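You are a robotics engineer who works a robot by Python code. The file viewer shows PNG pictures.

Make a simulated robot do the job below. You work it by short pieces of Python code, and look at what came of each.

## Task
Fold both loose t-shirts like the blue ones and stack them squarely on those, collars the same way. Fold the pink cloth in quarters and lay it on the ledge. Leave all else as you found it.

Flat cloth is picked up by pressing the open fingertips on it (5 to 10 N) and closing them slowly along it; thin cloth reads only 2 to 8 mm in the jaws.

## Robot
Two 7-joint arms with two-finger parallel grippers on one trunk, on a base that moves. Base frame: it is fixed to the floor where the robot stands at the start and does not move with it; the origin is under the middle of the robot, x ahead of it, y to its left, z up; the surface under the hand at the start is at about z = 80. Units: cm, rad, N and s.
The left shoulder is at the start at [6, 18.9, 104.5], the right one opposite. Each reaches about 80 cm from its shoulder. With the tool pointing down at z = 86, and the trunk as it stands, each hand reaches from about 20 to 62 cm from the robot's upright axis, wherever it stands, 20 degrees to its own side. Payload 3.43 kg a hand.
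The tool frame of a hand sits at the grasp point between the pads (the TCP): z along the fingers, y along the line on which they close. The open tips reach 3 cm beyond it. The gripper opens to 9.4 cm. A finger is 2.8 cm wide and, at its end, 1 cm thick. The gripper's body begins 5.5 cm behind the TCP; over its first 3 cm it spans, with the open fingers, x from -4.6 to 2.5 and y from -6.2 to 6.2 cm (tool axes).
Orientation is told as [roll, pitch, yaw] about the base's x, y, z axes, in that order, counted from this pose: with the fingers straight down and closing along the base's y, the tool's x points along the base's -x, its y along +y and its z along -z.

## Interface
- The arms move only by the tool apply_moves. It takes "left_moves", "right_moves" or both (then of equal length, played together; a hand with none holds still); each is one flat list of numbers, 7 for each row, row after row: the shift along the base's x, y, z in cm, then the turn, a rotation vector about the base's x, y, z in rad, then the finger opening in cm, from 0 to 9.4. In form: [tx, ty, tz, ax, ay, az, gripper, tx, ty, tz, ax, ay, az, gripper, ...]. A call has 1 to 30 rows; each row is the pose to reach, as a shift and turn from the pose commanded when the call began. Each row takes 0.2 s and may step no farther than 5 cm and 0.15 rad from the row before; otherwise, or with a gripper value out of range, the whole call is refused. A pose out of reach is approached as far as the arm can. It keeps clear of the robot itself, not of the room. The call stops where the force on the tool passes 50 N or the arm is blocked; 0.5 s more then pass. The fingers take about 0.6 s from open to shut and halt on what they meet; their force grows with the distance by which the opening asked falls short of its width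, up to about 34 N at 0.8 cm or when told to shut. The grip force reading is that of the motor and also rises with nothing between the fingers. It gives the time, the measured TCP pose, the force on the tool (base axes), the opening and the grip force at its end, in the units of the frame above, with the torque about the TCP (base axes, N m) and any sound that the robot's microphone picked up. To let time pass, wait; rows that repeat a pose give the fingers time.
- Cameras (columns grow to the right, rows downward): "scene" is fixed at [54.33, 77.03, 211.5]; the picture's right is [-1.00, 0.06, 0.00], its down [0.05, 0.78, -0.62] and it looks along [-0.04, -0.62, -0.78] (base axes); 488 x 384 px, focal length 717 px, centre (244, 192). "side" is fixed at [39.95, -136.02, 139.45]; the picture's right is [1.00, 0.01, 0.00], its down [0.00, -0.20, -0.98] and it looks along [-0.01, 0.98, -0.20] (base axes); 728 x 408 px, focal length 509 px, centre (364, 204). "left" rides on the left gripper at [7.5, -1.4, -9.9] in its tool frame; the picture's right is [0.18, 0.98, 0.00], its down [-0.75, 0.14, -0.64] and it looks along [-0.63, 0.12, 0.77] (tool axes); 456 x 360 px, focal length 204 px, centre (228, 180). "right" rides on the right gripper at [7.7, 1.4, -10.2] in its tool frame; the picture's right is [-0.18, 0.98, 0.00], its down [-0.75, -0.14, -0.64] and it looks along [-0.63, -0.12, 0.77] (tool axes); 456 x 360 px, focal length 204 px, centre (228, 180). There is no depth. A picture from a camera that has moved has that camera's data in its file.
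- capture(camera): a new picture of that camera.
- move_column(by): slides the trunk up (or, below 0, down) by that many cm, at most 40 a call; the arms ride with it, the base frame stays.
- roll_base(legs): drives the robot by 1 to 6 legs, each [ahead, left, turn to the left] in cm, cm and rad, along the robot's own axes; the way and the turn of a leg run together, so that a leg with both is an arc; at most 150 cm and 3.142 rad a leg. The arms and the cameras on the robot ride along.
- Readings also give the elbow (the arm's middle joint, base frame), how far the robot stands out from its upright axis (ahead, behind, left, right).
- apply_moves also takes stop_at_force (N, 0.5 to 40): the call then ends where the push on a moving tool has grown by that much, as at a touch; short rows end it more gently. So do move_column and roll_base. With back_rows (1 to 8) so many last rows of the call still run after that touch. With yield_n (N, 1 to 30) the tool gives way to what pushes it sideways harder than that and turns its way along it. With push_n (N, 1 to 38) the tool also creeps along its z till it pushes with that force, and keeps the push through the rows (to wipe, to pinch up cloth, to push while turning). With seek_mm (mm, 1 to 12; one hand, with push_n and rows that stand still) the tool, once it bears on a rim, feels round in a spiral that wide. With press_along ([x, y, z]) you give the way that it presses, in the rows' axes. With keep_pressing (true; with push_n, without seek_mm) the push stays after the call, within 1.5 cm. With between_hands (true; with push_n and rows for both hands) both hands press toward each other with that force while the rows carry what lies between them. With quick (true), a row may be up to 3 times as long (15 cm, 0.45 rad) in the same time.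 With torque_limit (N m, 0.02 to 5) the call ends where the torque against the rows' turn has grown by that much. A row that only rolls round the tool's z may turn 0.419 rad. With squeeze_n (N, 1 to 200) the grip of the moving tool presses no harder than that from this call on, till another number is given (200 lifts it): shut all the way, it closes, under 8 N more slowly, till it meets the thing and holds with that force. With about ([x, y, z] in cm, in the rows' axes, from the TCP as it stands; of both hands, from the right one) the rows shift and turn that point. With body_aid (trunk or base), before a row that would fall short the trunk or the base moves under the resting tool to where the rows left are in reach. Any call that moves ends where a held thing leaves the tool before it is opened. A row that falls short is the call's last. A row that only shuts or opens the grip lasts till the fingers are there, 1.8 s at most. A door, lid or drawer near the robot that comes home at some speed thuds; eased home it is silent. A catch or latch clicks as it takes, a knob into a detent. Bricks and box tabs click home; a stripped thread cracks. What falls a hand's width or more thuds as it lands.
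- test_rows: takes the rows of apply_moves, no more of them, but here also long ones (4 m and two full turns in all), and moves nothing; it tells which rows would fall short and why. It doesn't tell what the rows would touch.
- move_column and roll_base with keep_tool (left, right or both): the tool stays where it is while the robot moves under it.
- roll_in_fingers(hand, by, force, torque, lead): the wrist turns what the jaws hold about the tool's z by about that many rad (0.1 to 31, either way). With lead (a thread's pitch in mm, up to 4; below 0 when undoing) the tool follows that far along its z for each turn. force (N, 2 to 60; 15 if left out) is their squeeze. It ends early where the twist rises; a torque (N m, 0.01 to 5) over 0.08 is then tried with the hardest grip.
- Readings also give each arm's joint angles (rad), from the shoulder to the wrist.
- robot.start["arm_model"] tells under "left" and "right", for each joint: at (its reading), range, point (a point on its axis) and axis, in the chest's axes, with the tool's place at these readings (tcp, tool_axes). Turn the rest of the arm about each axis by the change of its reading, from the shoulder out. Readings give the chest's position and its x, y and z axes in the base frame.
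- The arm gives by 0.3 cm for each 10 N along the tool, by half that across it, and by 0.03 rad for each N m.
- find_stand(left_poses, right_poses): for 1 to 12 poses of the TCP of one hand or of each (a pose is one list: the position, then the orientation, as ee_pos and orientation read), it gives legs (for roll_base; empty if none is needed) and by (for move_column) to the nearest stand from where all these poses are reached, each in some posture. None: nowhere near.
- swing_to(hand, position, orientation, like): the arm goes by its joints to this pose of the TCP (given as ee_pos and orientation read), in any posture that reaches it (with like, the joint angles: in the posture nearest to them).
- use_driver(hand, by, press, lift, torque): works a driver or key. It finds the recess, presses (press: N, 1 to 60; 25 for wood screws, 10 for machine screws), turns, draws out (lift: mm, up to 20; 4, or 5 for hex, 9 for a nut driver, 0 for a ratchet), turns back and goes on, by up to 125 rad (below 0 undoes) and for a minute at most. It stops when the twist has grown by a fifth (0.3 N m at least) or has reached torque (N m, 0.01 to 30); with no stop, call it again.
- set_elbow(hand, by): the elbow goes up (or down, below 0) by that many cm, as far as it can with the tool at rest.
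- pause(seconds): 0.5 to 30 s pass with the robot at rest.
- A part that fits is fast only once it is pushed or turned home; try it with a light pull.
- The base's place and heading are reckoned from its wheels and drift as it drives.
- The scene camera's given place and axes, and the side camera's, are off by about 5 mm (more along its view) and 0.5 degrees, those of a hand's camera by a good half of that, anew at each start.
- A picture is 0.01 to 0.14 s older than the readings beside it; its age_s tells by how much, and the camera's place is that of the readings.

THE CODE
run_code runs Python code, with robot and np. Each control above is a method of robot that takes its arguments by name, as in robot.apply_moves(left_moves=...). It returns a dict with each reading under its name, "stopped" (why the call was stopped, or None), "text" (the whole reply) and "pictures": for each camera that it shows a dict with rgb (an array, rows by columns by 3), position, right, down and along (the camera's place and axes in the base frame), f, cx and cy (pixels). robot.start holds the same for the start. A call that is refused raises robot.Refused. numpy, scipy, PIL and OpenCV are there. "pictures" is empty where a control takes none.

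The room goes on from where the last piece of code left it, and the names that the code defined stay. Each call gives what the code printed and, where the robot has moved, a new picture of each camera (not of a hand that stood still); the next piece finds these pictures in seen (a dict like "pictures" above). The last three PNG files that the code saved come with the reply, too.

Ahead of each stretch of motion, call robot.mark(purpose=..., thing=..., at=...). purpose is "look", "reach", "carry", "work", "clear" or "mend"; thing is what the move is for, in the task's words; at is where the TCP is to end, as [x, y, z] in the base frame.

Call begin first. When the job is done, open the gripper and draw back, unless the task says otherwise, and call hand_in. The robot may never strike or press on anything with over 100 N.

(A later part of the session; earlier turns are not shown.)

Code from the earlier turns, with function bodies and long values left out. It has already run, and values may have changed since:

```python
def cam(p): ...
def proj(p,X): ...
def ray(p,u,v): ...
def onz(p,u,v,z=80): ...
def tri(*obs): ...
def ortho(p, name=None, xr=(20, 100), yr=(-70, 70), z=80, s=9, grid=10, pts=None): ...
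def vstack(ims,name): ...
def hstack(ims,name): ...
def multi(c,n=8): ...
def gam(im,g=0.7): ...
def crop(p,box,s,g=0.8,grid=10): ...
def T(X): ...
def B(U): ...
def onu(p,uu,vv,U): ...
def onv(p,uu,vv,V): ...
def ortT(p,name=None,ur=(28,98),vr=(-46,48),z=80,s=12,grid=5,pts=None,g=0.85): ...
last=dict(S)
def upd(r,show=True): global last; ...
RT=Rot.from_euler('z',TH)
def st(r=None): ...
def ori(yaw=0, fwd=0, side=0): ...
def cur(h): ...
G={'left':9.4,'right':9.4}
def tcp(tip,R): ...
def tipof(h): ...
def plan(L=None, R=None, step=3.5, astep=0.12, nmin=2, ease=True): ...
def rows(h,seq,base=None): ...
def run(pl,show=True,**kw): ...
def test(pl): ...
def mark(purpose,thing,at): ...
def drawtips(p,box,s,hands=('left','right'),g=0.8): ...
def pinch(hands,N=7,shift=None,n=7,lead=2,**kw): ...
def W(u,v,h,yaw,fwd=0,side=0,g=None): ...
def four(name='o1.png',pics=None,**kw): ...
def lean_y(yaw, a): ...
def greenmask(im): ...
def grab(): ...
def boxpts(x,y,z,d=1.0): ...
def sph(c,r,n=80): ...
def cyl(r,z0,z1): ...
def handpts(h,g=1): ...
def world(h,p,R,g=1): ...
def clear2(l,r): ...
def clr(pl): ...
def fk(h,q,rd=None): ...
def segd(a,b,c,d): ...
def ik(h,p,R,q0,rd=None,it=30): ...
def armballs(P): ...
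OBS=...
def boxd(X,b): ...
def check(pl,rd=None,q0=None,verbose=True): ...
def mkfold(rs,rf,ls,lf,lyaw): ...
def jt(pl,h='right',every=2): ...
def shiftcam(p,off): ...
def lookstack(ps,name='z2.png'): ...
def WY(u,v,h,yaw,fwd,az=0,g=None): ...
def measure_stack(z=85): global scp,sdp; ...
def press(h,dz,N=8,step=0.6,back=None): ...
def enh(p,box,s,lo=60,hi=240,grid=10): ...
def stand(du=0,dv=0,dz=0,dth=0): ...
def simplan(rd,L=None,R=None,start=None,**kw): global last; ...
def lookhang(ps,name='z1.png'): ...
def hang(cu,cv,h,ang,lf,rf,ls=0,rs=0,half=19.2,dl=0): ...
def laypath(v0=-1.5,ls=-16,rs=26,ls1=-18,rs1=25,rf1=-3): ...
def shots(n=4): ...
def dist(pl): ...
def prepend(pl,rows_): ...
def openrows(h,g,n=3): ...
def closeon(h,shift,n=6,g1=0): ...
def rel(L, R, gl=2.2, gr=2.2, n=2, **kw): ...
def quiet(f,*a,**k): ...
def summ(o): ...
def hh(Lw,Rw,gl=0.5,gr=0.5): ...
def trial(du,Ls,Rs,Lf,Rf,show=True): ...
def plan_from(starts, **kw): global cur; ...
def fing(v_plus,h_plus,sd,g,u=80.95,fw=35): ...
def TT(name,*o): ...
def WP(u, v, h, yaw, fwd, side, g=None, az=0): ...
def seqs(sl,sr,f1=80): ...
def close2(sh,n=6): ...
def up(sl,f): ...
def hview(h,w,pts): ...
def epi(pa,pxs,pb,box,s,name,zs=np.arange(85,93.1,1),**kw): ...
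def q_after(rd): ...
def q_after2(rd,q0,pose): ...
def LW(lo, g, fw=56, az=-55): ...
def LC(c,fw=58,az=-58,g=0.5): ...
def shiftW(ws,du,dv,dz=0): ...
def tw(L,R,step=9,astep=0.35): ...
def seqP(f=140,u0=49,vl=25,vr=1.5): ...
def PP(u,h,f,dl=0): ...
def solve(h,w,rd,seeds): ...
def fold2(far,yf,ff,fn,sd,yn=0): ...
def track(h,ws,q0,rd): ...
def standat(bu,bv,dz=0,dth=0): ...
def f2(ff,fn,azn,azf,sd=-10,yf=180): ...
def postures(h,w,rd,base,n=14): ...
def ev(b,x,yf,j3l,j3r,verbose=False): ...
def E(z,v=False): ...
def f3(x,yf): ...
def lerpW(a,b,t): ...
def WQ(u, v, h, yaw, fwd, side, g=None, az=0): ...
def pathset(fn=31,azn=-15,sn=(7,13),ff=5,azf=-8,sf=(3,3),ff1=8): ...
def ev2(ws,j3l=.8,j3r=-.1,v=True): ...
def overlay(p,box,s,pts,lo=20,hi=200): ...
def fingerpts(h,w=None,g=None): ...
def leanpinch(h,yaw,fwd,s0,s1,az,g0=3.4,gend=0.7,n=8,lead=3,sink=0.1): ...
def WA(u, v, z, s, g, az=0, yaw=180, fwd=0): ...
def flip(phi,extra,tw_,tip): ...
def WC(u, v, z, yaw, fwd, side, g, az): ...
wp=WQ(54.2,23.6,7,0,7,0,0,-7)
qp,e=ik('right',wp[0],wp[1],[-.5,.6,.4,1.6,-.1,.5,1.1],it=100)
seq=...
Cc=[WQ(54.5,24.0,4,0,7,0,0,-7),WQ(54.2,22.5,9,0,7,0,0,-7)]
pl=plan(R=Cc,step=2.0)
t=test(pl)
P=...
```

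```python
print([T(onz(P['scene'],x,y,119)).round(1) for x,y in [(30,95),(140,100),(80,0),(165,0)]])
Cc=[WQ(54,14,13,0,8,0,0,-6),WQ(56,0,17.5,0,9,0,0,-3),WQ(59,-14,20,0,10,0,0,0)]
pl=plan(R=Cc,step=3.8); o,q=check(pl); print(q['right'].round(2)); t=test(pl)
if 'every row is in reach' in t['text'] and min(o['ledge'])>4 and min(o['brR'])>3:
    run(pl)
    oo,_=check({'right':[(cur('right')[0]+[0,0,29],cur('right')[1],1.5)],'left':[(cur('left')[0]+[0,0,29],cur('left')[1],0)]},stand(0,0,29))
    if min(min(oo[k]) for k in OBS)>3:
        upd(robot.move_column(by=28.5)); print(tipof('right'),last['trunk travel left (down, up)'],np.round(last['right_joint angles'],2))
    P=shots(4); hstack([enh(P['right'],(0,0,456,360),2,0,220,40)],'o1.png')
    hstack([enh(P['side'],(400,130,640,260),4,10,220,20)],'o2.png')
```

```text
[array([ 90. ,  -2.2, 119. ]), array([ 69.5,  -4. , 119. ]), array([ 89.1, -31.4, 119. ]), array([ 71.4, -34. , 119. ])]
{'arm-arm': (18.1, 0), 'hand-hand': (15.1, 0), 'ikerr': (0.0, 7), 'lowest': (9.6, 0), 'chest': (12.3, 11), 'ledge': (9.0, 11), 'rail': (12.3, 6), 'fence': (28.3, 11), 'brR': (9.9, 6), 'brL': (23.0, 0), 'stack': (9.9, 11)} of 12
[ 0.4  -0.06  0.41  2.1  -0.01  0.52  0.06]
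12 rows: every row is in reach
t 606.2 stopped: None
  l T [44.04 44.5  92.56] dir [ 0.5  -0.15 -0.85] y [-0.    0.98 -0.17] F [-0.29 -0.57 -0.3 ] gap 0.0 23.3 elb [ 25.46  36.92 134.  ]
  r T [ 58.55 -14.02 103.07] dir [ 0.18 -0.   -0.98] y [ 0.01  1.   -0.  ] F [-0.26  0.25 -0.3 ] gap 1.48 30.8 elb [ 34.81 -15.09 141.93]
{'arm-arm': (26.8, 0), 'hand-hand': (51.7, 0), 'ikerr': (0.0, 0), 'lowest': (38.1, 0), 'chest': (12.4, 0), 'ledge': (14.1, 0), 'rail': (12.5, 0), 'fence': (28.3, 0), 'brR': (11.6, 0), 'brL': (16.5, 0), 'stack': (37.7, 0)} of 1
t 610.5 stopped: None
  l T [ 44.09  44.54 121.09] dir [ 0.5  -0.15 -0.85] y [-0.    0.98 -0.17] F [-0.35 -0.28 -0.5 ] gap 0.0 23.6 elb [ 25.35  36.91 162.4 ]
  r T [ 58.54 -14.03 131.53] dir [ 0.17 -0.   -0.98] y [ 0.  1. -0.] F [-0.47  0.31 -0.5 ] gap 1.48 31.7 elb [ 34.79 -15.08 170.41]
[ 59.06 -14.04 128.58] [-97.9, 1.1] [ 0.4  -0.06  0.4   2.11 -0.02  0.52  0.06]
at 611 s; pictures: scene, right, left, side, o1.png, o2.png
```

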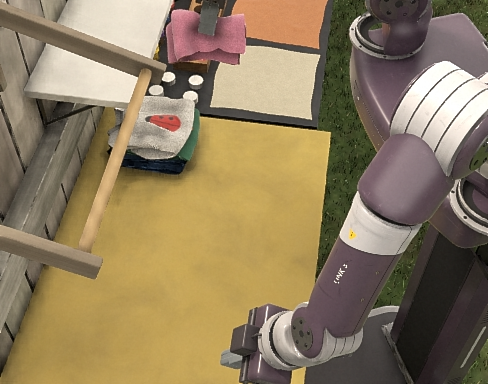

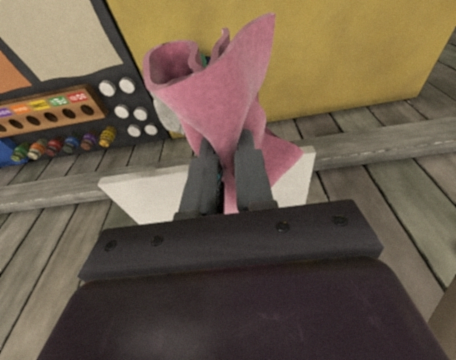

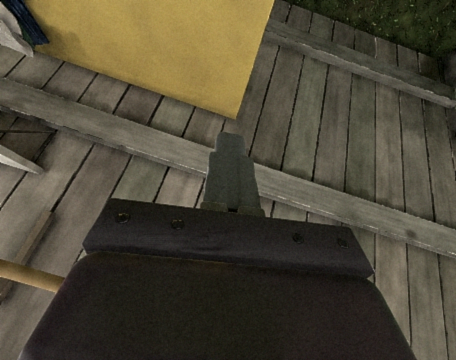

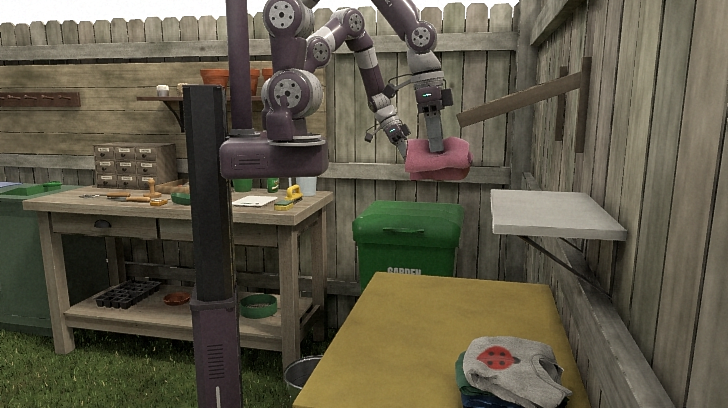

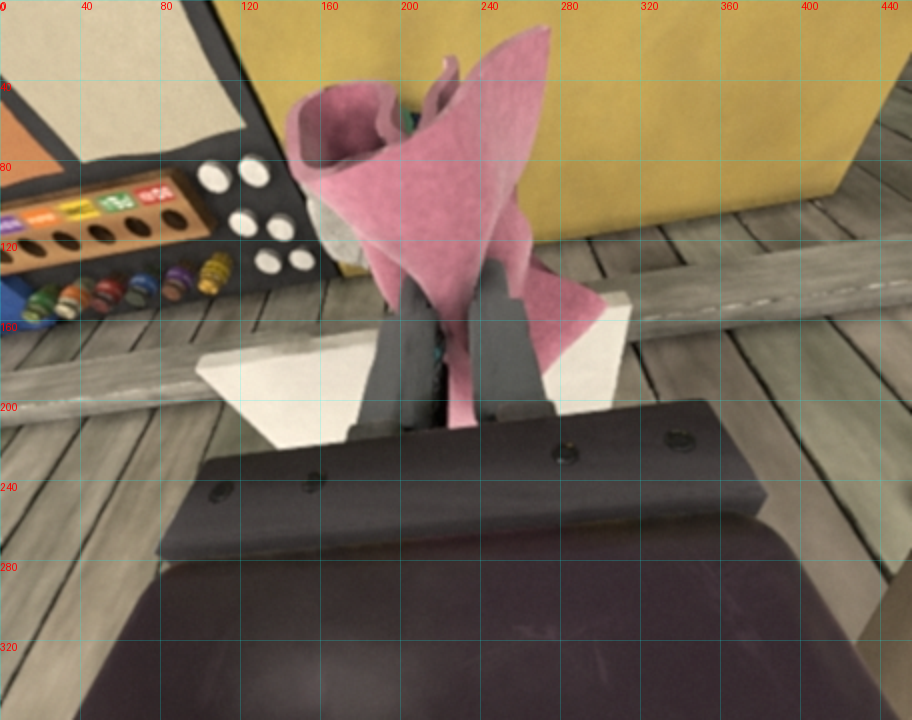

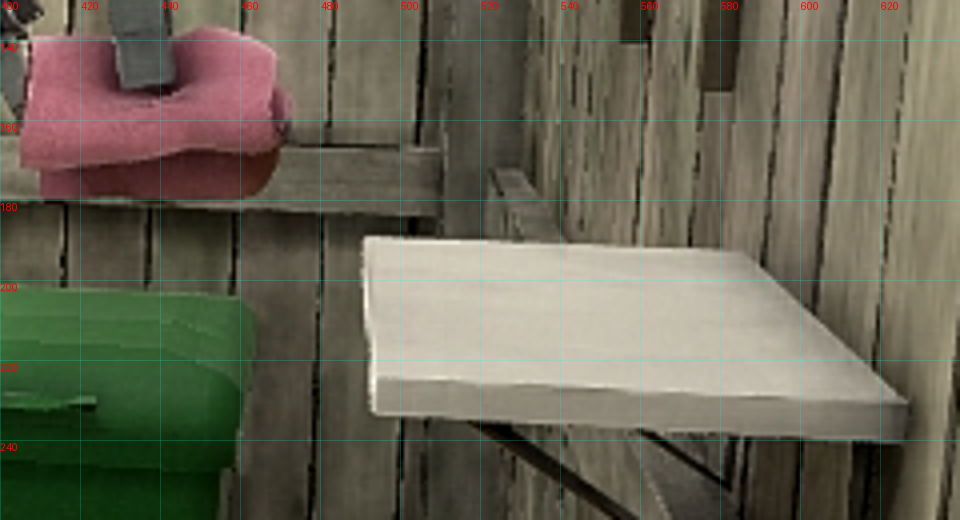

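```python
TT('front +v',(P['right'],314.5,153),(P['side'],491,189.5),(P['scene'],140,100))
TT('front -v',(P['right'],98,184),(P['side'],494,224))
print([T(onz(P['right'],*px,118.9)).round(1) for px in [(314.5,153),(98,184),(150,178)]])
print([T(onz(P['side'],*px,118.9)).round(1) for px in [(491,189.5),(494,224),(586,193),(626,230)]])
HL=38.9
Cc=[WQ(66,-13.5,HL+9.7,0,10,0,0,0),WQ(76,-13,HL+9.2,0,11,-2,0,0),WQ(80.3,-13,HL+7.6,0,11,-4,0,0),WQ(80.5,-15.5,HL+5.7,0,10,-7,0,0),WQ(80.5,-19.5,HL+4.3,0,9,-9,0,0),WQ(80.5,-20.2,HL+3.7,0,8,-8,0,0)]
pl=plan(R=Cc,step=2.6); o,q=check(pl); jt(pl,'right',2); t=test(pl)
```

```text
front +v [ 70.3  -3.9 119. ] [0.5, 0.59, 0.8]
front -v [ 70.8 -37.4 118.7] [0.06, 0.06]
[array([ 71.1,  -3.4, 118.9]), array([ 70.7, -37.2, 118.9]), array([ 71.1, -28.5, 118.9])]
[array([ 70.8,  -4.7, 118.9]), array([ 70.7, -38.3, 118.9]), array([ 91.2,  -4.6, 118.9]), array([ 91.1, -37.8, 118.9])]
{'arm-arm': (26.8, 8), 'hand-hand': (51.8, 0), 'ikerr': (0.0, 12), 'lowest': (42.3, 12), 'chest': (13.4, 0), 'ledge': (3.3, 12), 'rail': (11.0, 5), 'fence': (6.5, 12), 'brR': (9.4, 8), 'brL': (45.4, 8), 'stack': (30.3, 12)} of 13
0 [ 0.39 -0.02  0.39  2.06 -0.02  0.53  0.07] 0.0 [ 36. -15. 170.]
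2 [ 0.39  0.13  0.36  1.88 -0.02  0.6   0.07] 0.0 [ 40. -15. 169.]
4 [ 0.38  0.29  0.31  1.7  -0.04  0.66  0.09] 0.0 [ 44. -14. 167.]
6 [ 0.37  0.45  0.26  1.51 -0.07  0.74  0.11] 0.0 [ 47. -14. 165.]
8 [ 0.36  0.64  0.2   1.29 -0.11  0.83  0.14] 0.0 [ 51. -14. 161.]
10 [ 0.41  0.71  0.21  1.26 -0.19  0.81  0.14] 0.0 [ 52. -15. 160.]
12 [ 0.48  0.75  0.2   1.23 -0.18  0.82  0.08] 0.0 [ 53. -16. 159.]
13 rows: every row is in reach
at 611 s; pictures: scene, side
```

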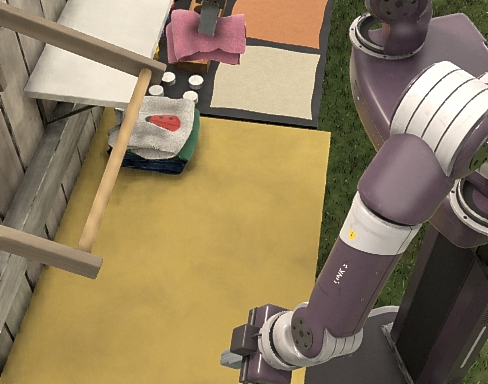

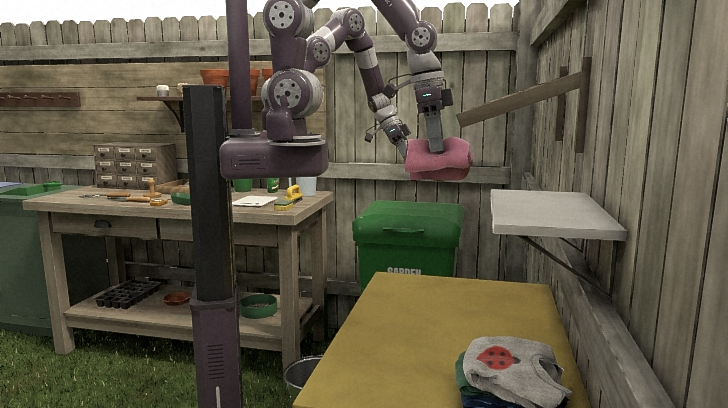

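```python
run(pl); print(tipof('right'))
P=shots(4); hstack([enh(P['right'],(90,0,390,220),3,0,230,20)],'o1.png')
hstack([enh(P['side'],(490,165,610,235),5.5,10,230,10),enh(P['scene'],(30,0,170,110),3.6,20,250,10)],'o2.png')
```

```text
t 614.5 stopped: None
  l T [ 44.12  44.42 121.15] dir [ 0.5  -0.15 -0.85] y [-0.    0.98 -0.17] F [-0.33 -0.38 -0.6 ] gap 0.0 23.9 elb [ 25.28  36.88 162.51]
  r T [ 80.11 -19.82 125.64] dir [ 0.14 -0.14 -0.98] y [-0.    0.99 -0.14] F [ 0.14 -0.17 -0.3 ] gap 1.44 30.3 elb [ 52.87 -16.33 158.71]
[ 80.53 -20.23 122.7 ]
at 615 s; pictures: scene, right, side, o1.png, o2.png
```

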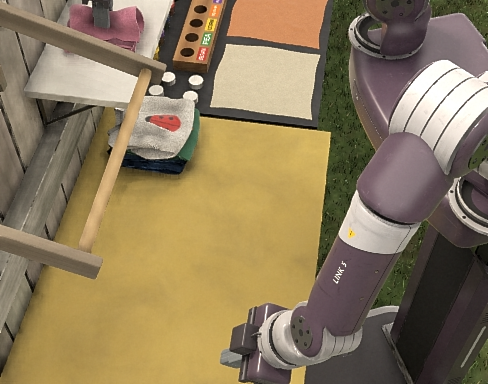

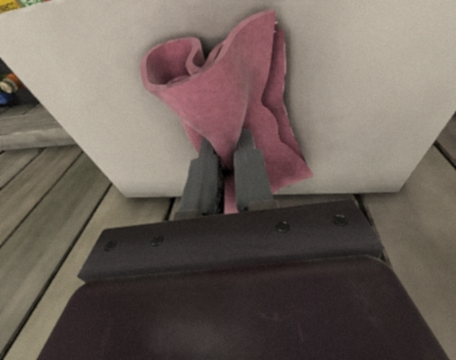

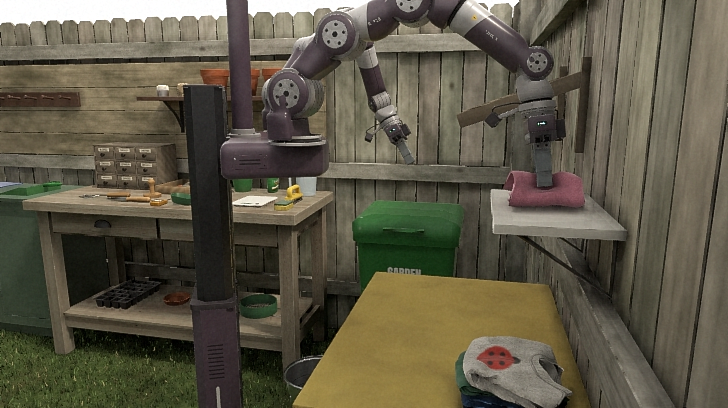

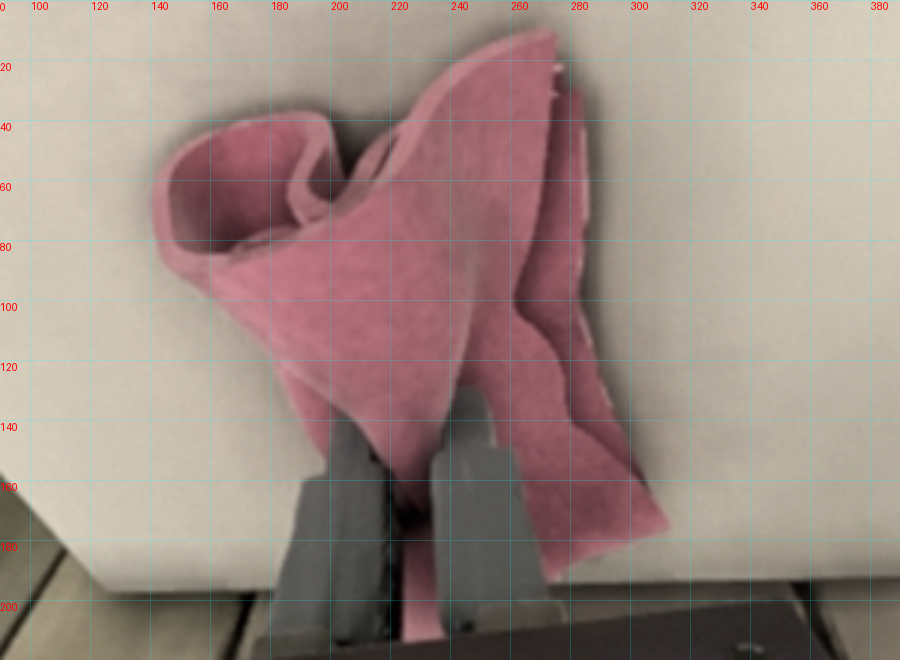

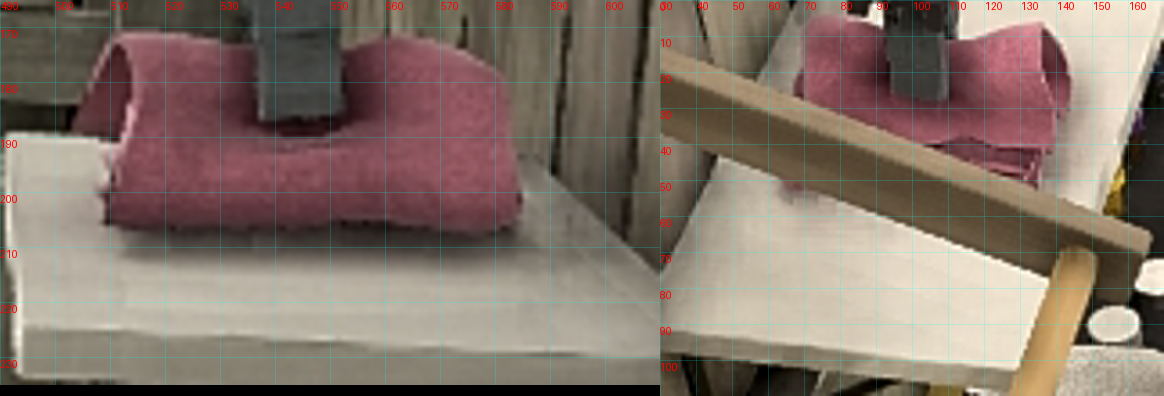

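```python
Cc=[WQ(80.5,-19.4,HL+3.1,0,8,-6,0,0),WQ(80.5,-18.6,HL+2.5,0,7,-3,0,0),WQ(80.5,-18.2,HL+1.9,0,7,0,0,0)]
pl=plan(R=Cc,step=0.8); o,q=check(pl); print(q['right'].round(2)); t=test(pl)
if 'every row is in reach' in t['text']:
    run(pl); print(tipof('right'))
    P=shots(4); hstack([enh(P['right'],(90,0,390,220),3,0,230,20)],'o1.png')
    hstack([enh(P['side'],(490,165,610,235),5.5,10,230,10),enh(P['scene'],(30,0,170,110),3.6,20,250,10)],'o2.png')
```

```text
{'arm-arm': (26.8, 1), 'hand-hand': (61.2, 2), 'ikerr': (0.0, 2), 'lowest': (40.7, 4), 'chest': (29.7, 1), 'ledge': (1.7, 4), 'rail': (17.6, 2), 'fence': (6.3, 3), 'brR': (14.8, 1), 'brL': (49.9, 1), 'stack': (28.7, 4)} of 5
[ 0.5   0.79  0.21  1.21  0.01  0.81 -0.06]
5 rows: every row is in reach
t 615.9 stopped: None
  l T [ 44.07  44.39 121.18] dir [ 0.5  -0.15 -0.85] y [-0.    0.98 -0.17] F [-0.33 -0.38 -0.6 ] gap 0.0 23.3 elb [ 25.28  36.88 162.51]
  r T [ 80.09 -18.18 124.01] dir [ 0.12 -0.01 -0.99] y [-0.    1.   -0.01] F [-0.13 -0.34  2.1 ] gap 1.44 30.5 elb [ 53.56 -16.8  157.71]
[ 80.45 -18.2  121.03]
at 616 s; pictures: scene, right, side, o1.png, o2.png
```

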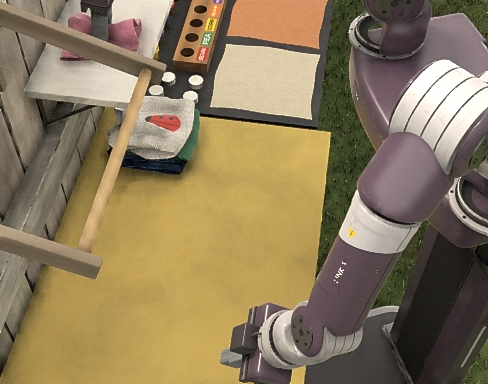

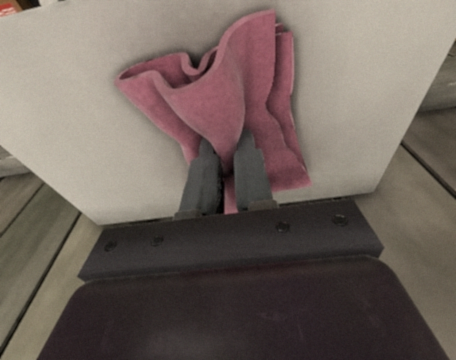

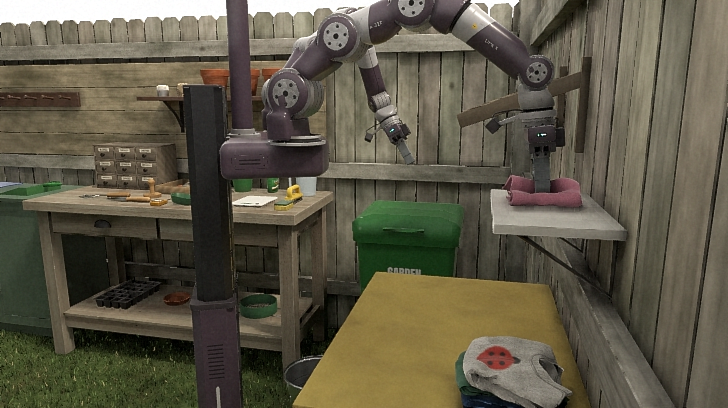

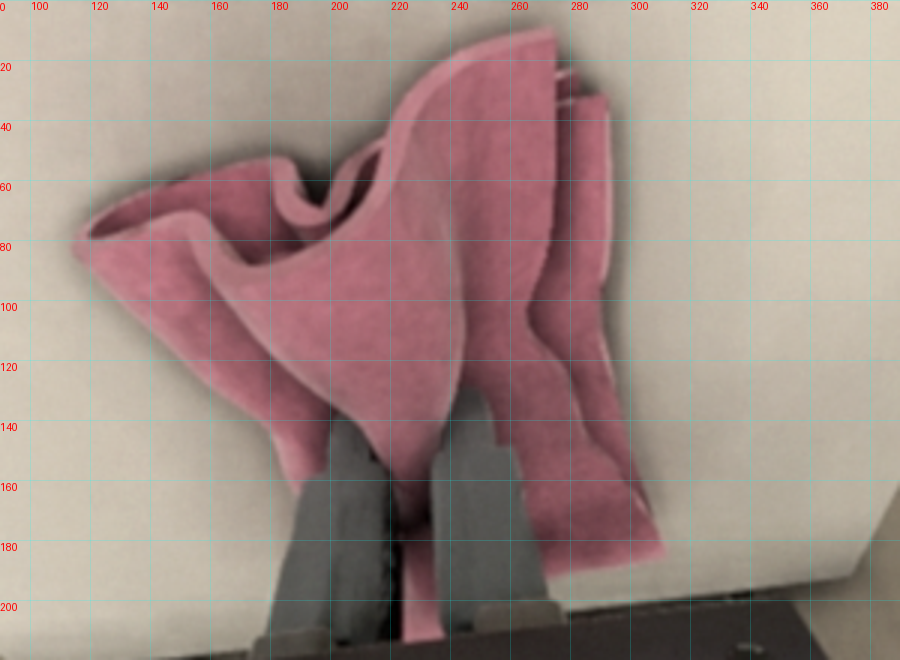

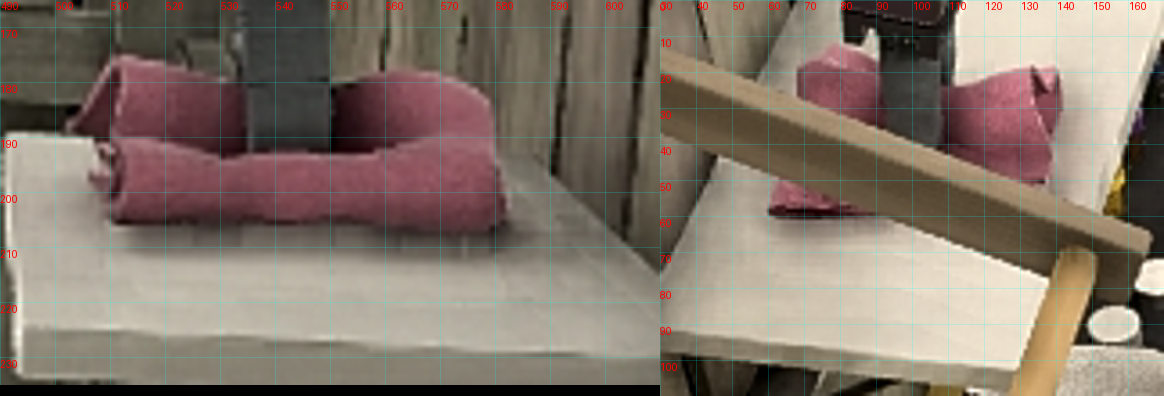

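```python
mv=[0,0,0,0,0,0,0]*2
for g_ in np.linspace(2.0,7.2,8): mv+=[0,0,0,0,0,0,float(g_)]
mv+=[0,0,0,0,0,0,7.2]
mark('work','pink cloth',cur('right')[0])
r=upd(robot.apply_moves(right_moves=[float(x) for x in mv],push_n=6,press_along=[0,0,-1])); G['right']=7.2; print(tipof('right'))
P=shots(4); hstack([enh(P['right'],(70,0,400,220),3,0,230,20)],'o1.png')
hstack([enh(P['side'],(490,165,610,235),5.5,10,230,10),enh(P['scene'],(30,0,170,110),3.6,20,250,10)],'o2.png')
```

```text
t 619.0 stopped: None
  l T [ 44.07  44.44 121.15] dir [ 0.5  -0.15 -0.85] y [-0.    0.98 -0.17] F [-0.43 -0.4  -0.5 ] gap 0.0 23.4 elb [ 25.28  36.88 162.51]
  r T [ 80.04 -18.14 123.27] dir [ 0.12 -0.   -0.99] y [-0.  1. -0.] F [ 0.38 -0.33  5.1 ] gap 7.14 0.1 elb [ 53.7  -16.88 157.39]
[ 80.41 -18.15 120.29]
at 619 s; pictures: scene, right, side, o1.png, o2.png
```

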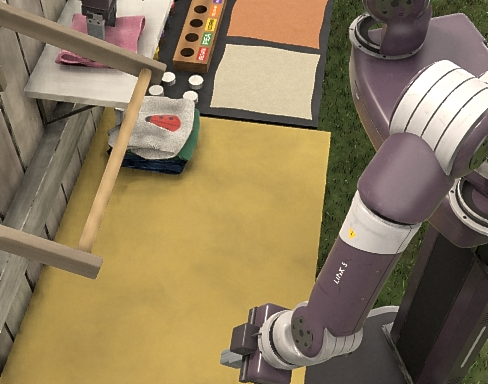

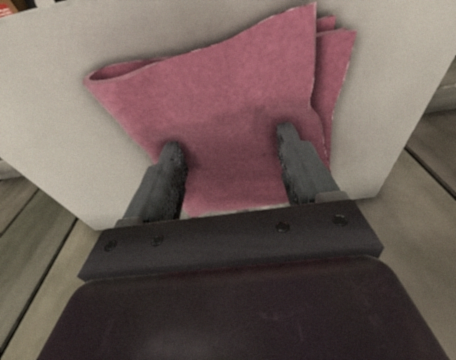

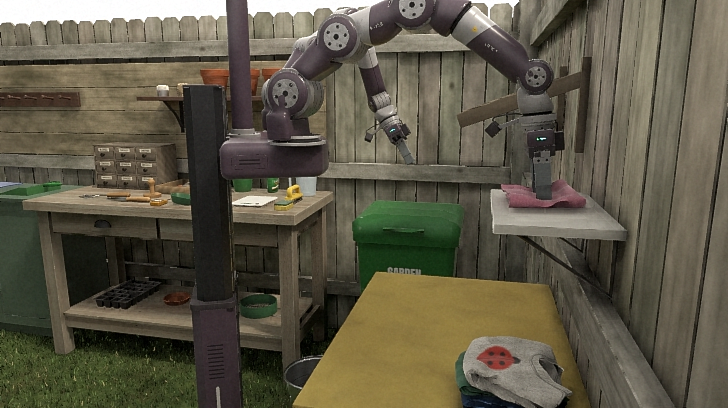

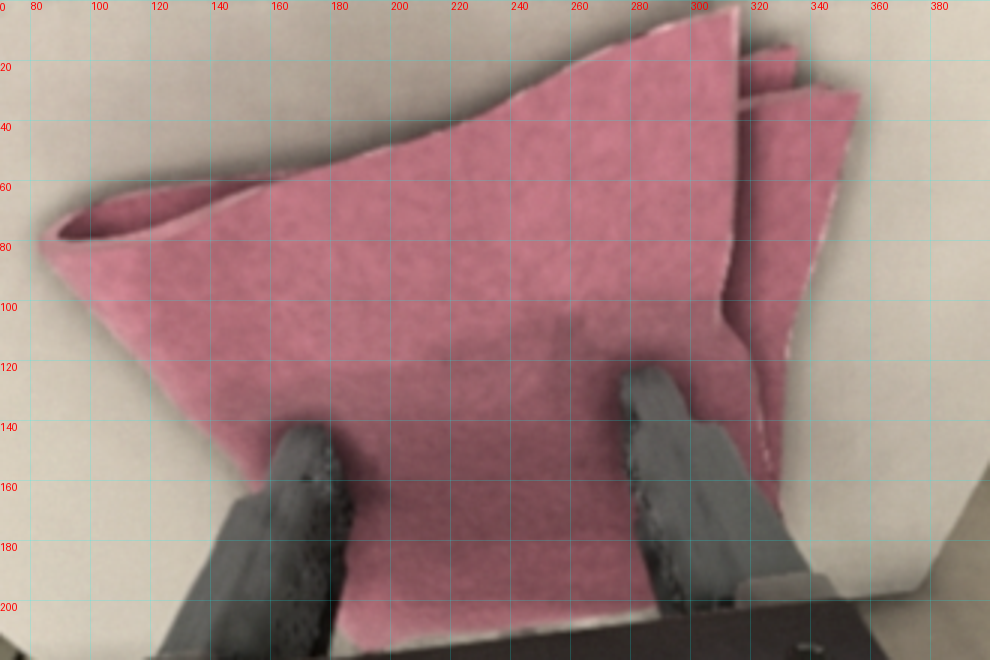

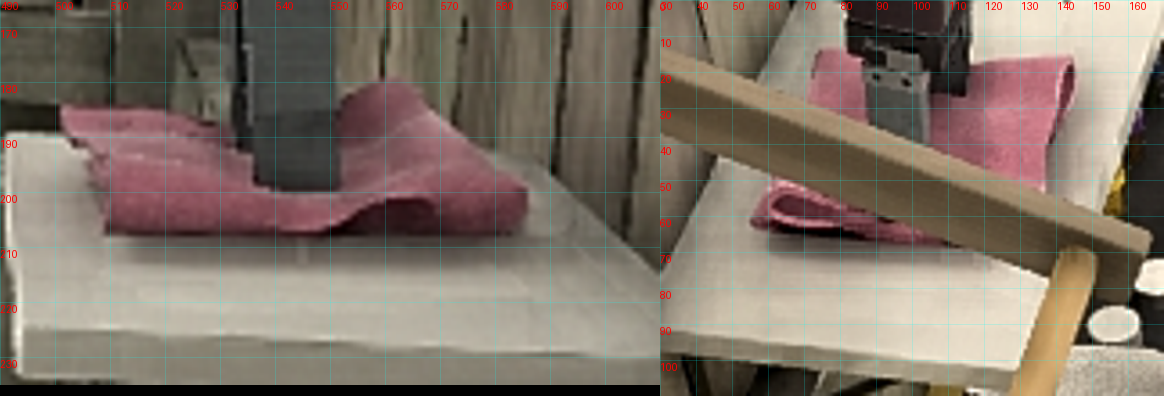

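```python
Cc=[WQ(80.4,-18.15,HL+3.2,0,7,0,7.2,0),WQ(80,-18.15,HL+6.5,0,8,0,8.5,0),WQ(78,-18.2,HL+10,0,10,0,9.4,0)]
pl=plan(R=Cc,step=1.8); o,q=check(pl); t=test(pl)
if 'every row is in reach' in t['text']:
    mark('clear','pink cloth',Cc[-1][0]); run(pl); print(tipof('right'))
    P=shots(6); hstack([enh(P['right'],(110,70,350,230),4,0,230,20)],'o1.png')
    hstack([enh(P['side'],(490,165,610,235),5.5,10,230,10),enh(P['scene'],(30,0,170,110),3.6,20,250,10)],'o2.png')
    four('o3.png',pics=P,ur=(68,93),vr=(-32,-2),z=120.8,s=16)
```

```text
{'arm-arm': (26.8, 0), 'hand-hand': (61.3, 6), 'ikerr': (0.0, 3), 'lowest': (40.9, 0), 'chest': (28.3, 6), 'ledge': (1.9, 0), 'rail': (16.5, 6), 'fence': (6.4, 0), 'brR': (14.5, 6), 'brL': (50.4, 0), 'stack': (28.9, 0)} of 7
7 rows: every row is in reach
t 620.8 stopped: None
  l T [ 44.06  44.44 121.16] dir [ 0.5  -0.15 -0.85] y [-0.    0.98 -0.17] F [-0.45 -0.3  -0.6 ] gap 0.0 23.5 elb [ 25.28  36.88 162.51]
  r T [ 77.44 -18.24 131.83] dir [ 0.17  0.01 -0.99] y [0.   1.   0.01] F [0.04 0.31 0.3 ] gap 9.2 0.0 elb [ 49.   -16.87 163.29]
[ 77.95 -18.22 128.87]
at 621 s; pictures: scene, right, side, o1.png, o2.png, o3.png
```

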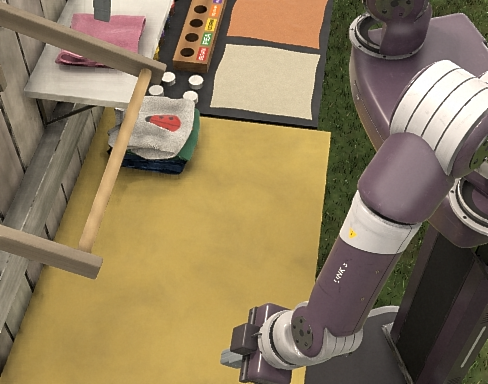

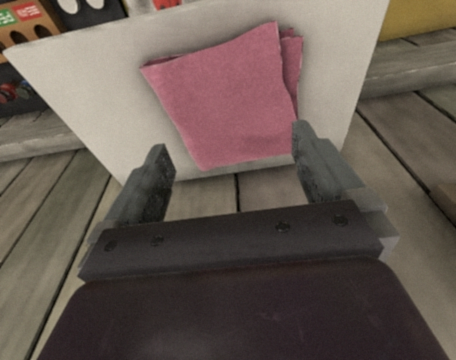

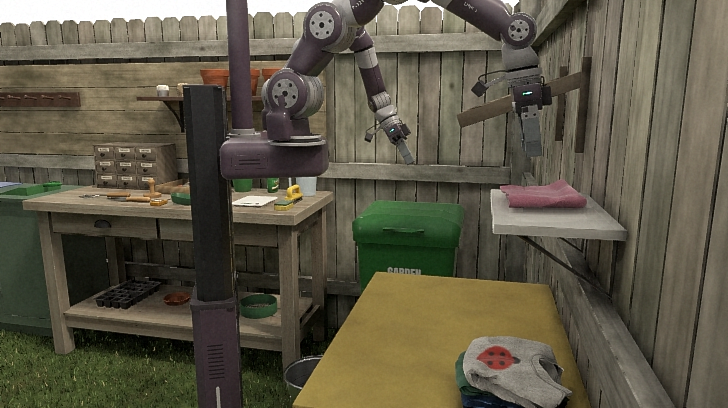

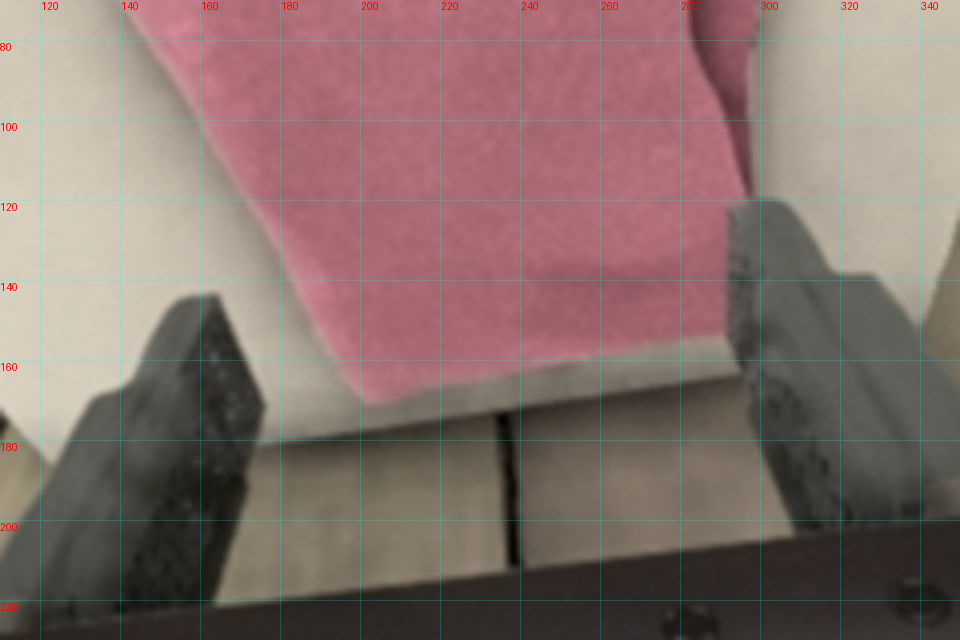

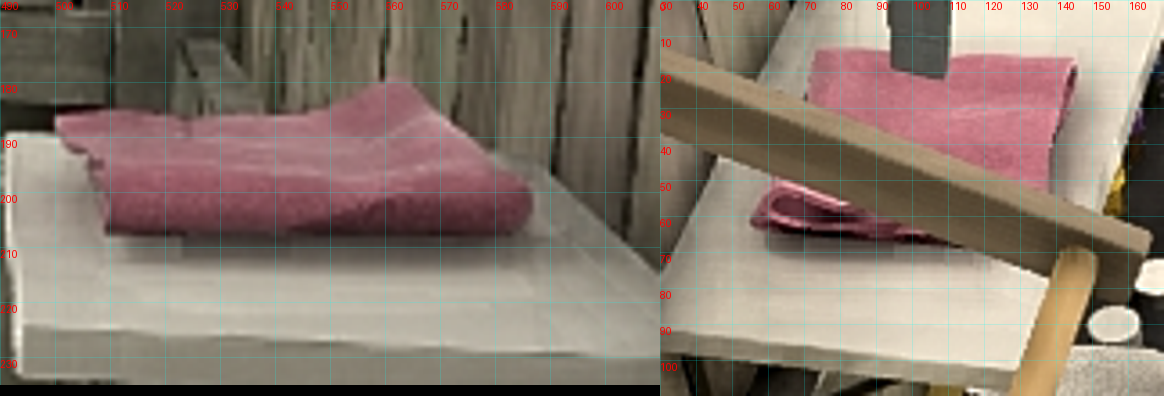

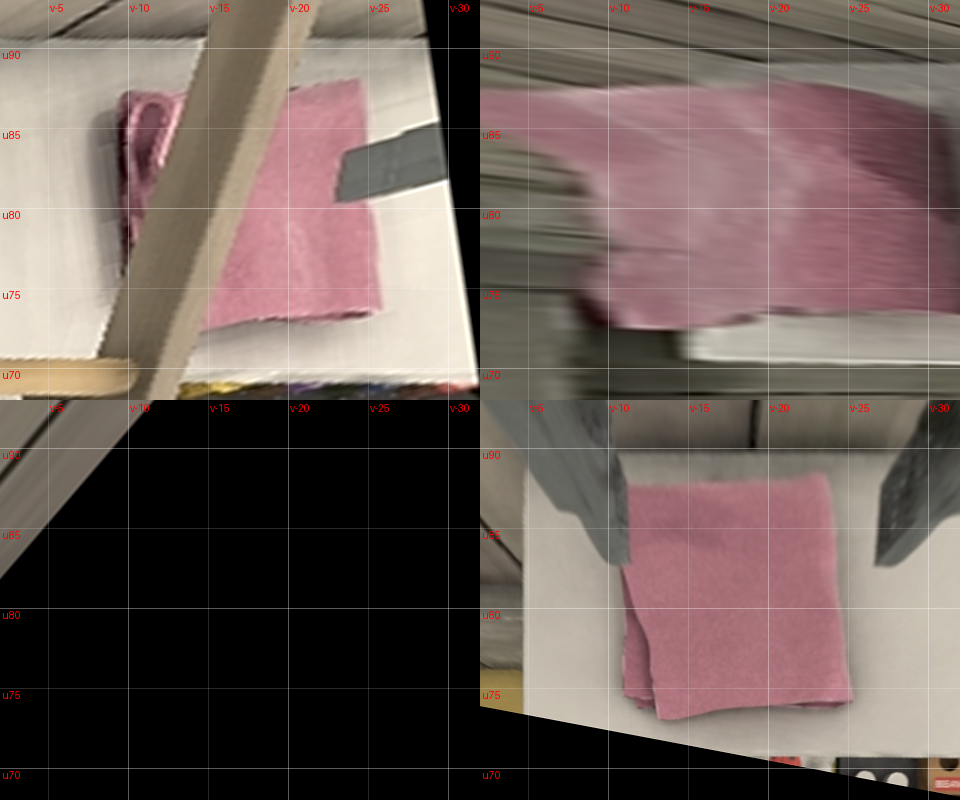

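```python
TT('pink far +v loop top',(P['side'],560,180),(P['scene'],66,50))
P=shots(10)
hstack([enh(P['side'],(440,310,600,408),7,10,200,10)],'o1.png')
hstack([enh(P['scene'],(95,80,215,185),8,10,240,10)],'o2.png')
S0=robot.start['pictures']
hstack([enh(S0['scene'],(95,80,215,185),4.5,10,240,10),enh(S0['side'],(440,310,600,408),3.8,10,200,10)],'o3.png')
```

```text
pink far +v loop top [ 84.9 -11.1 122.7] [0.27, 0.27]
at 621 s; pictures: o1.png, o2.png, o3.png
```

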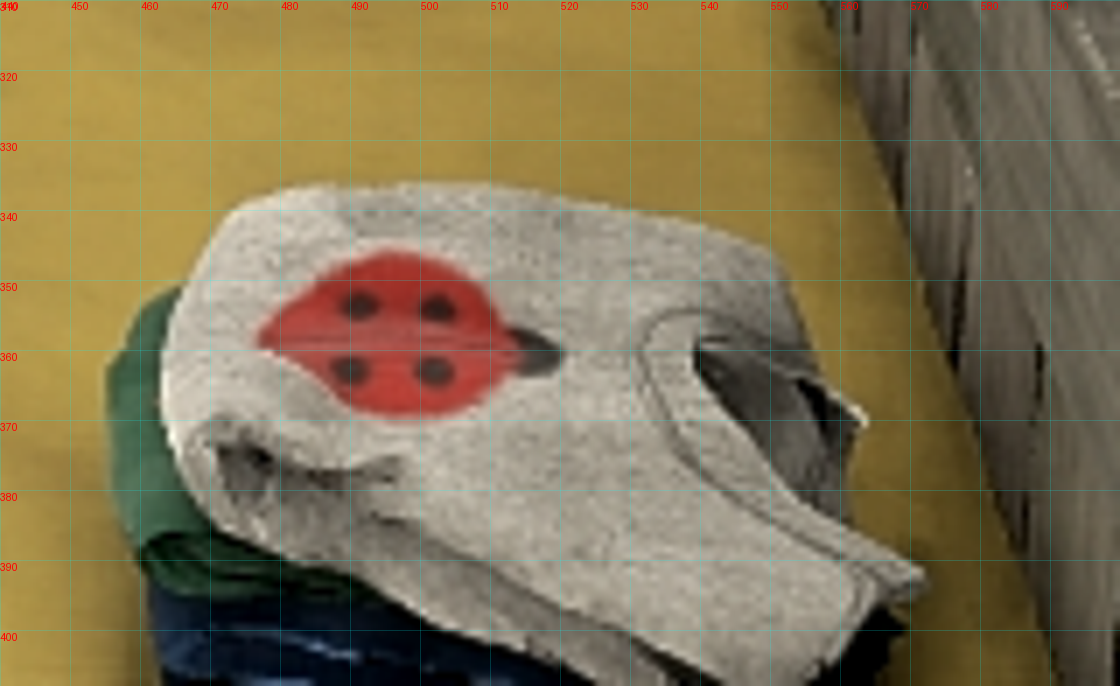

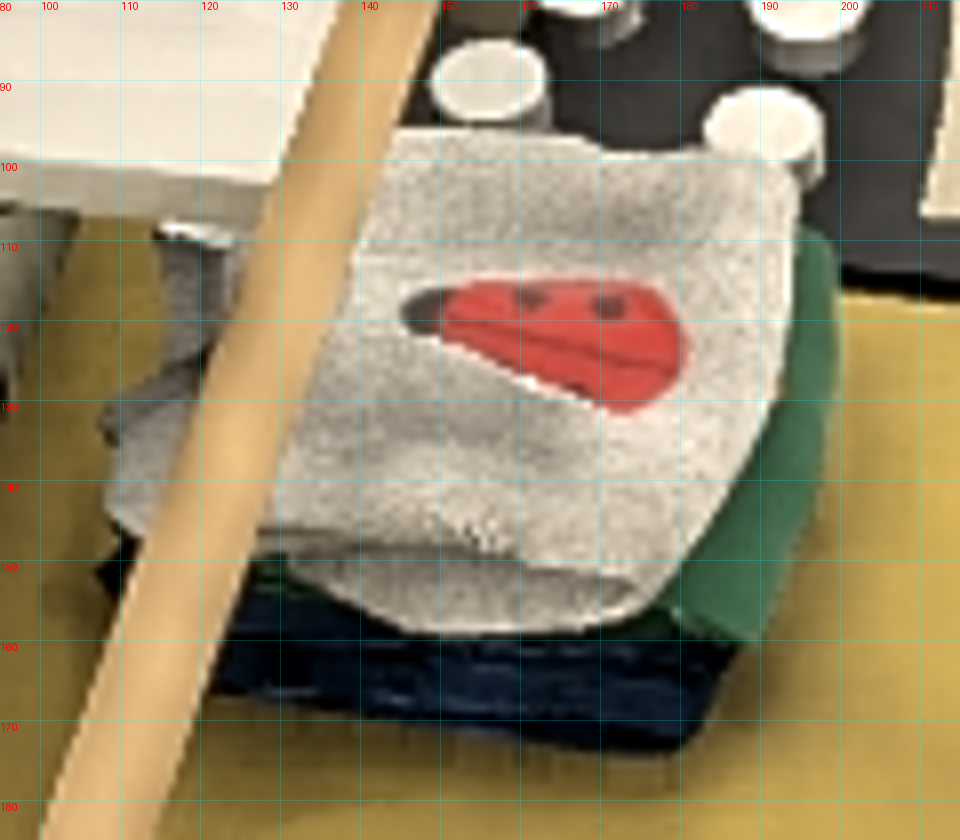

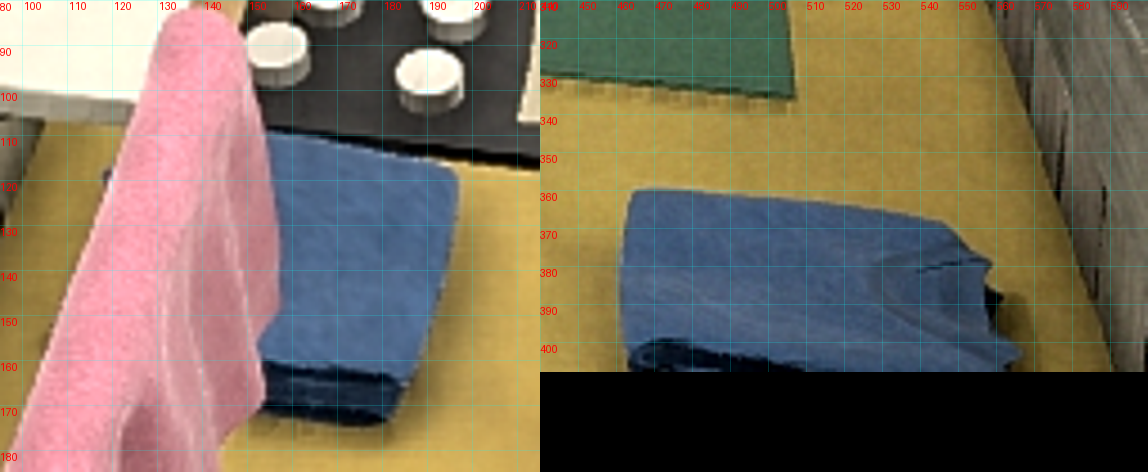

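```python
Rb=[WQ(70,-20,HL+11,0,8,0,9.4,0),WQ(57,-25,HL+8,0,4,0,9.4,0)]
Lb=[WQ(44.5,43,38.6,0,30,-8,5,0),WQ(43.5,41,38.6,0,30,-6,9.4,0)]
pl=plan(L=Lb,R=Rb,step=3.5); o,q=check(pl); print(q); t=test(pl)
if 'every row is in reach' in t['text'] and min(o['ledge'])>4:
    mark('clear','pink cloth',Rb[-1][0]); run(pl)
    P=shots(10); hstack([enh(P['right'],(165,90,295,215),8,0,200,10)],'o1.png')
    four('o2.png',pics=P,ur=(60,92),vr=(-44,-12),z=88,s=15)
```

```text
{'arm-arm': (26.8, 0), 'hand-hand': (56.2, 7), 'ikerr': (0.0, 5), 'lowest': (37.4, 7), 'chest': (11.7, 7), 'ledge': (10.0, 0), 'rail': (16.2, 1), 'fence': (10.8, 0), 'brR': (14.8, 0), 'brL': (16.8, 0), 'stack': (35.7, 7)} of 8
{'left': array([ 0.42,  0.54,  0.19,  2.14, -1.56, -0.46,  0.79]), 'right': array([ 0.77,  0.01,  0.42,  2.03,  0.04,  0.61, -0.36])}
8 rows: every row is in reach
t 622.9 stopped: None
  l T [ 42.03  41.27 121.27] dir [ 0.5  -0.1  -0.86] y [ 0.    0.99 -0.11] F [-0.34 -0.79 -0.2 ] gap 9.4 0.0 elb [ 24.69  34.81 164.02]
  r T [ 56.81 -24.92 129.9 ] dir [ 0.07 -0.   -1.  ] y [ 0.  1. -0.] F [-0.57  0.29 -0.1 ] gap 9.2 0.1 elb [ 36.7  -18.66 169.5 ]
at 623 s; pictures: scene, right, left, side, o1.png, o2.png
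```

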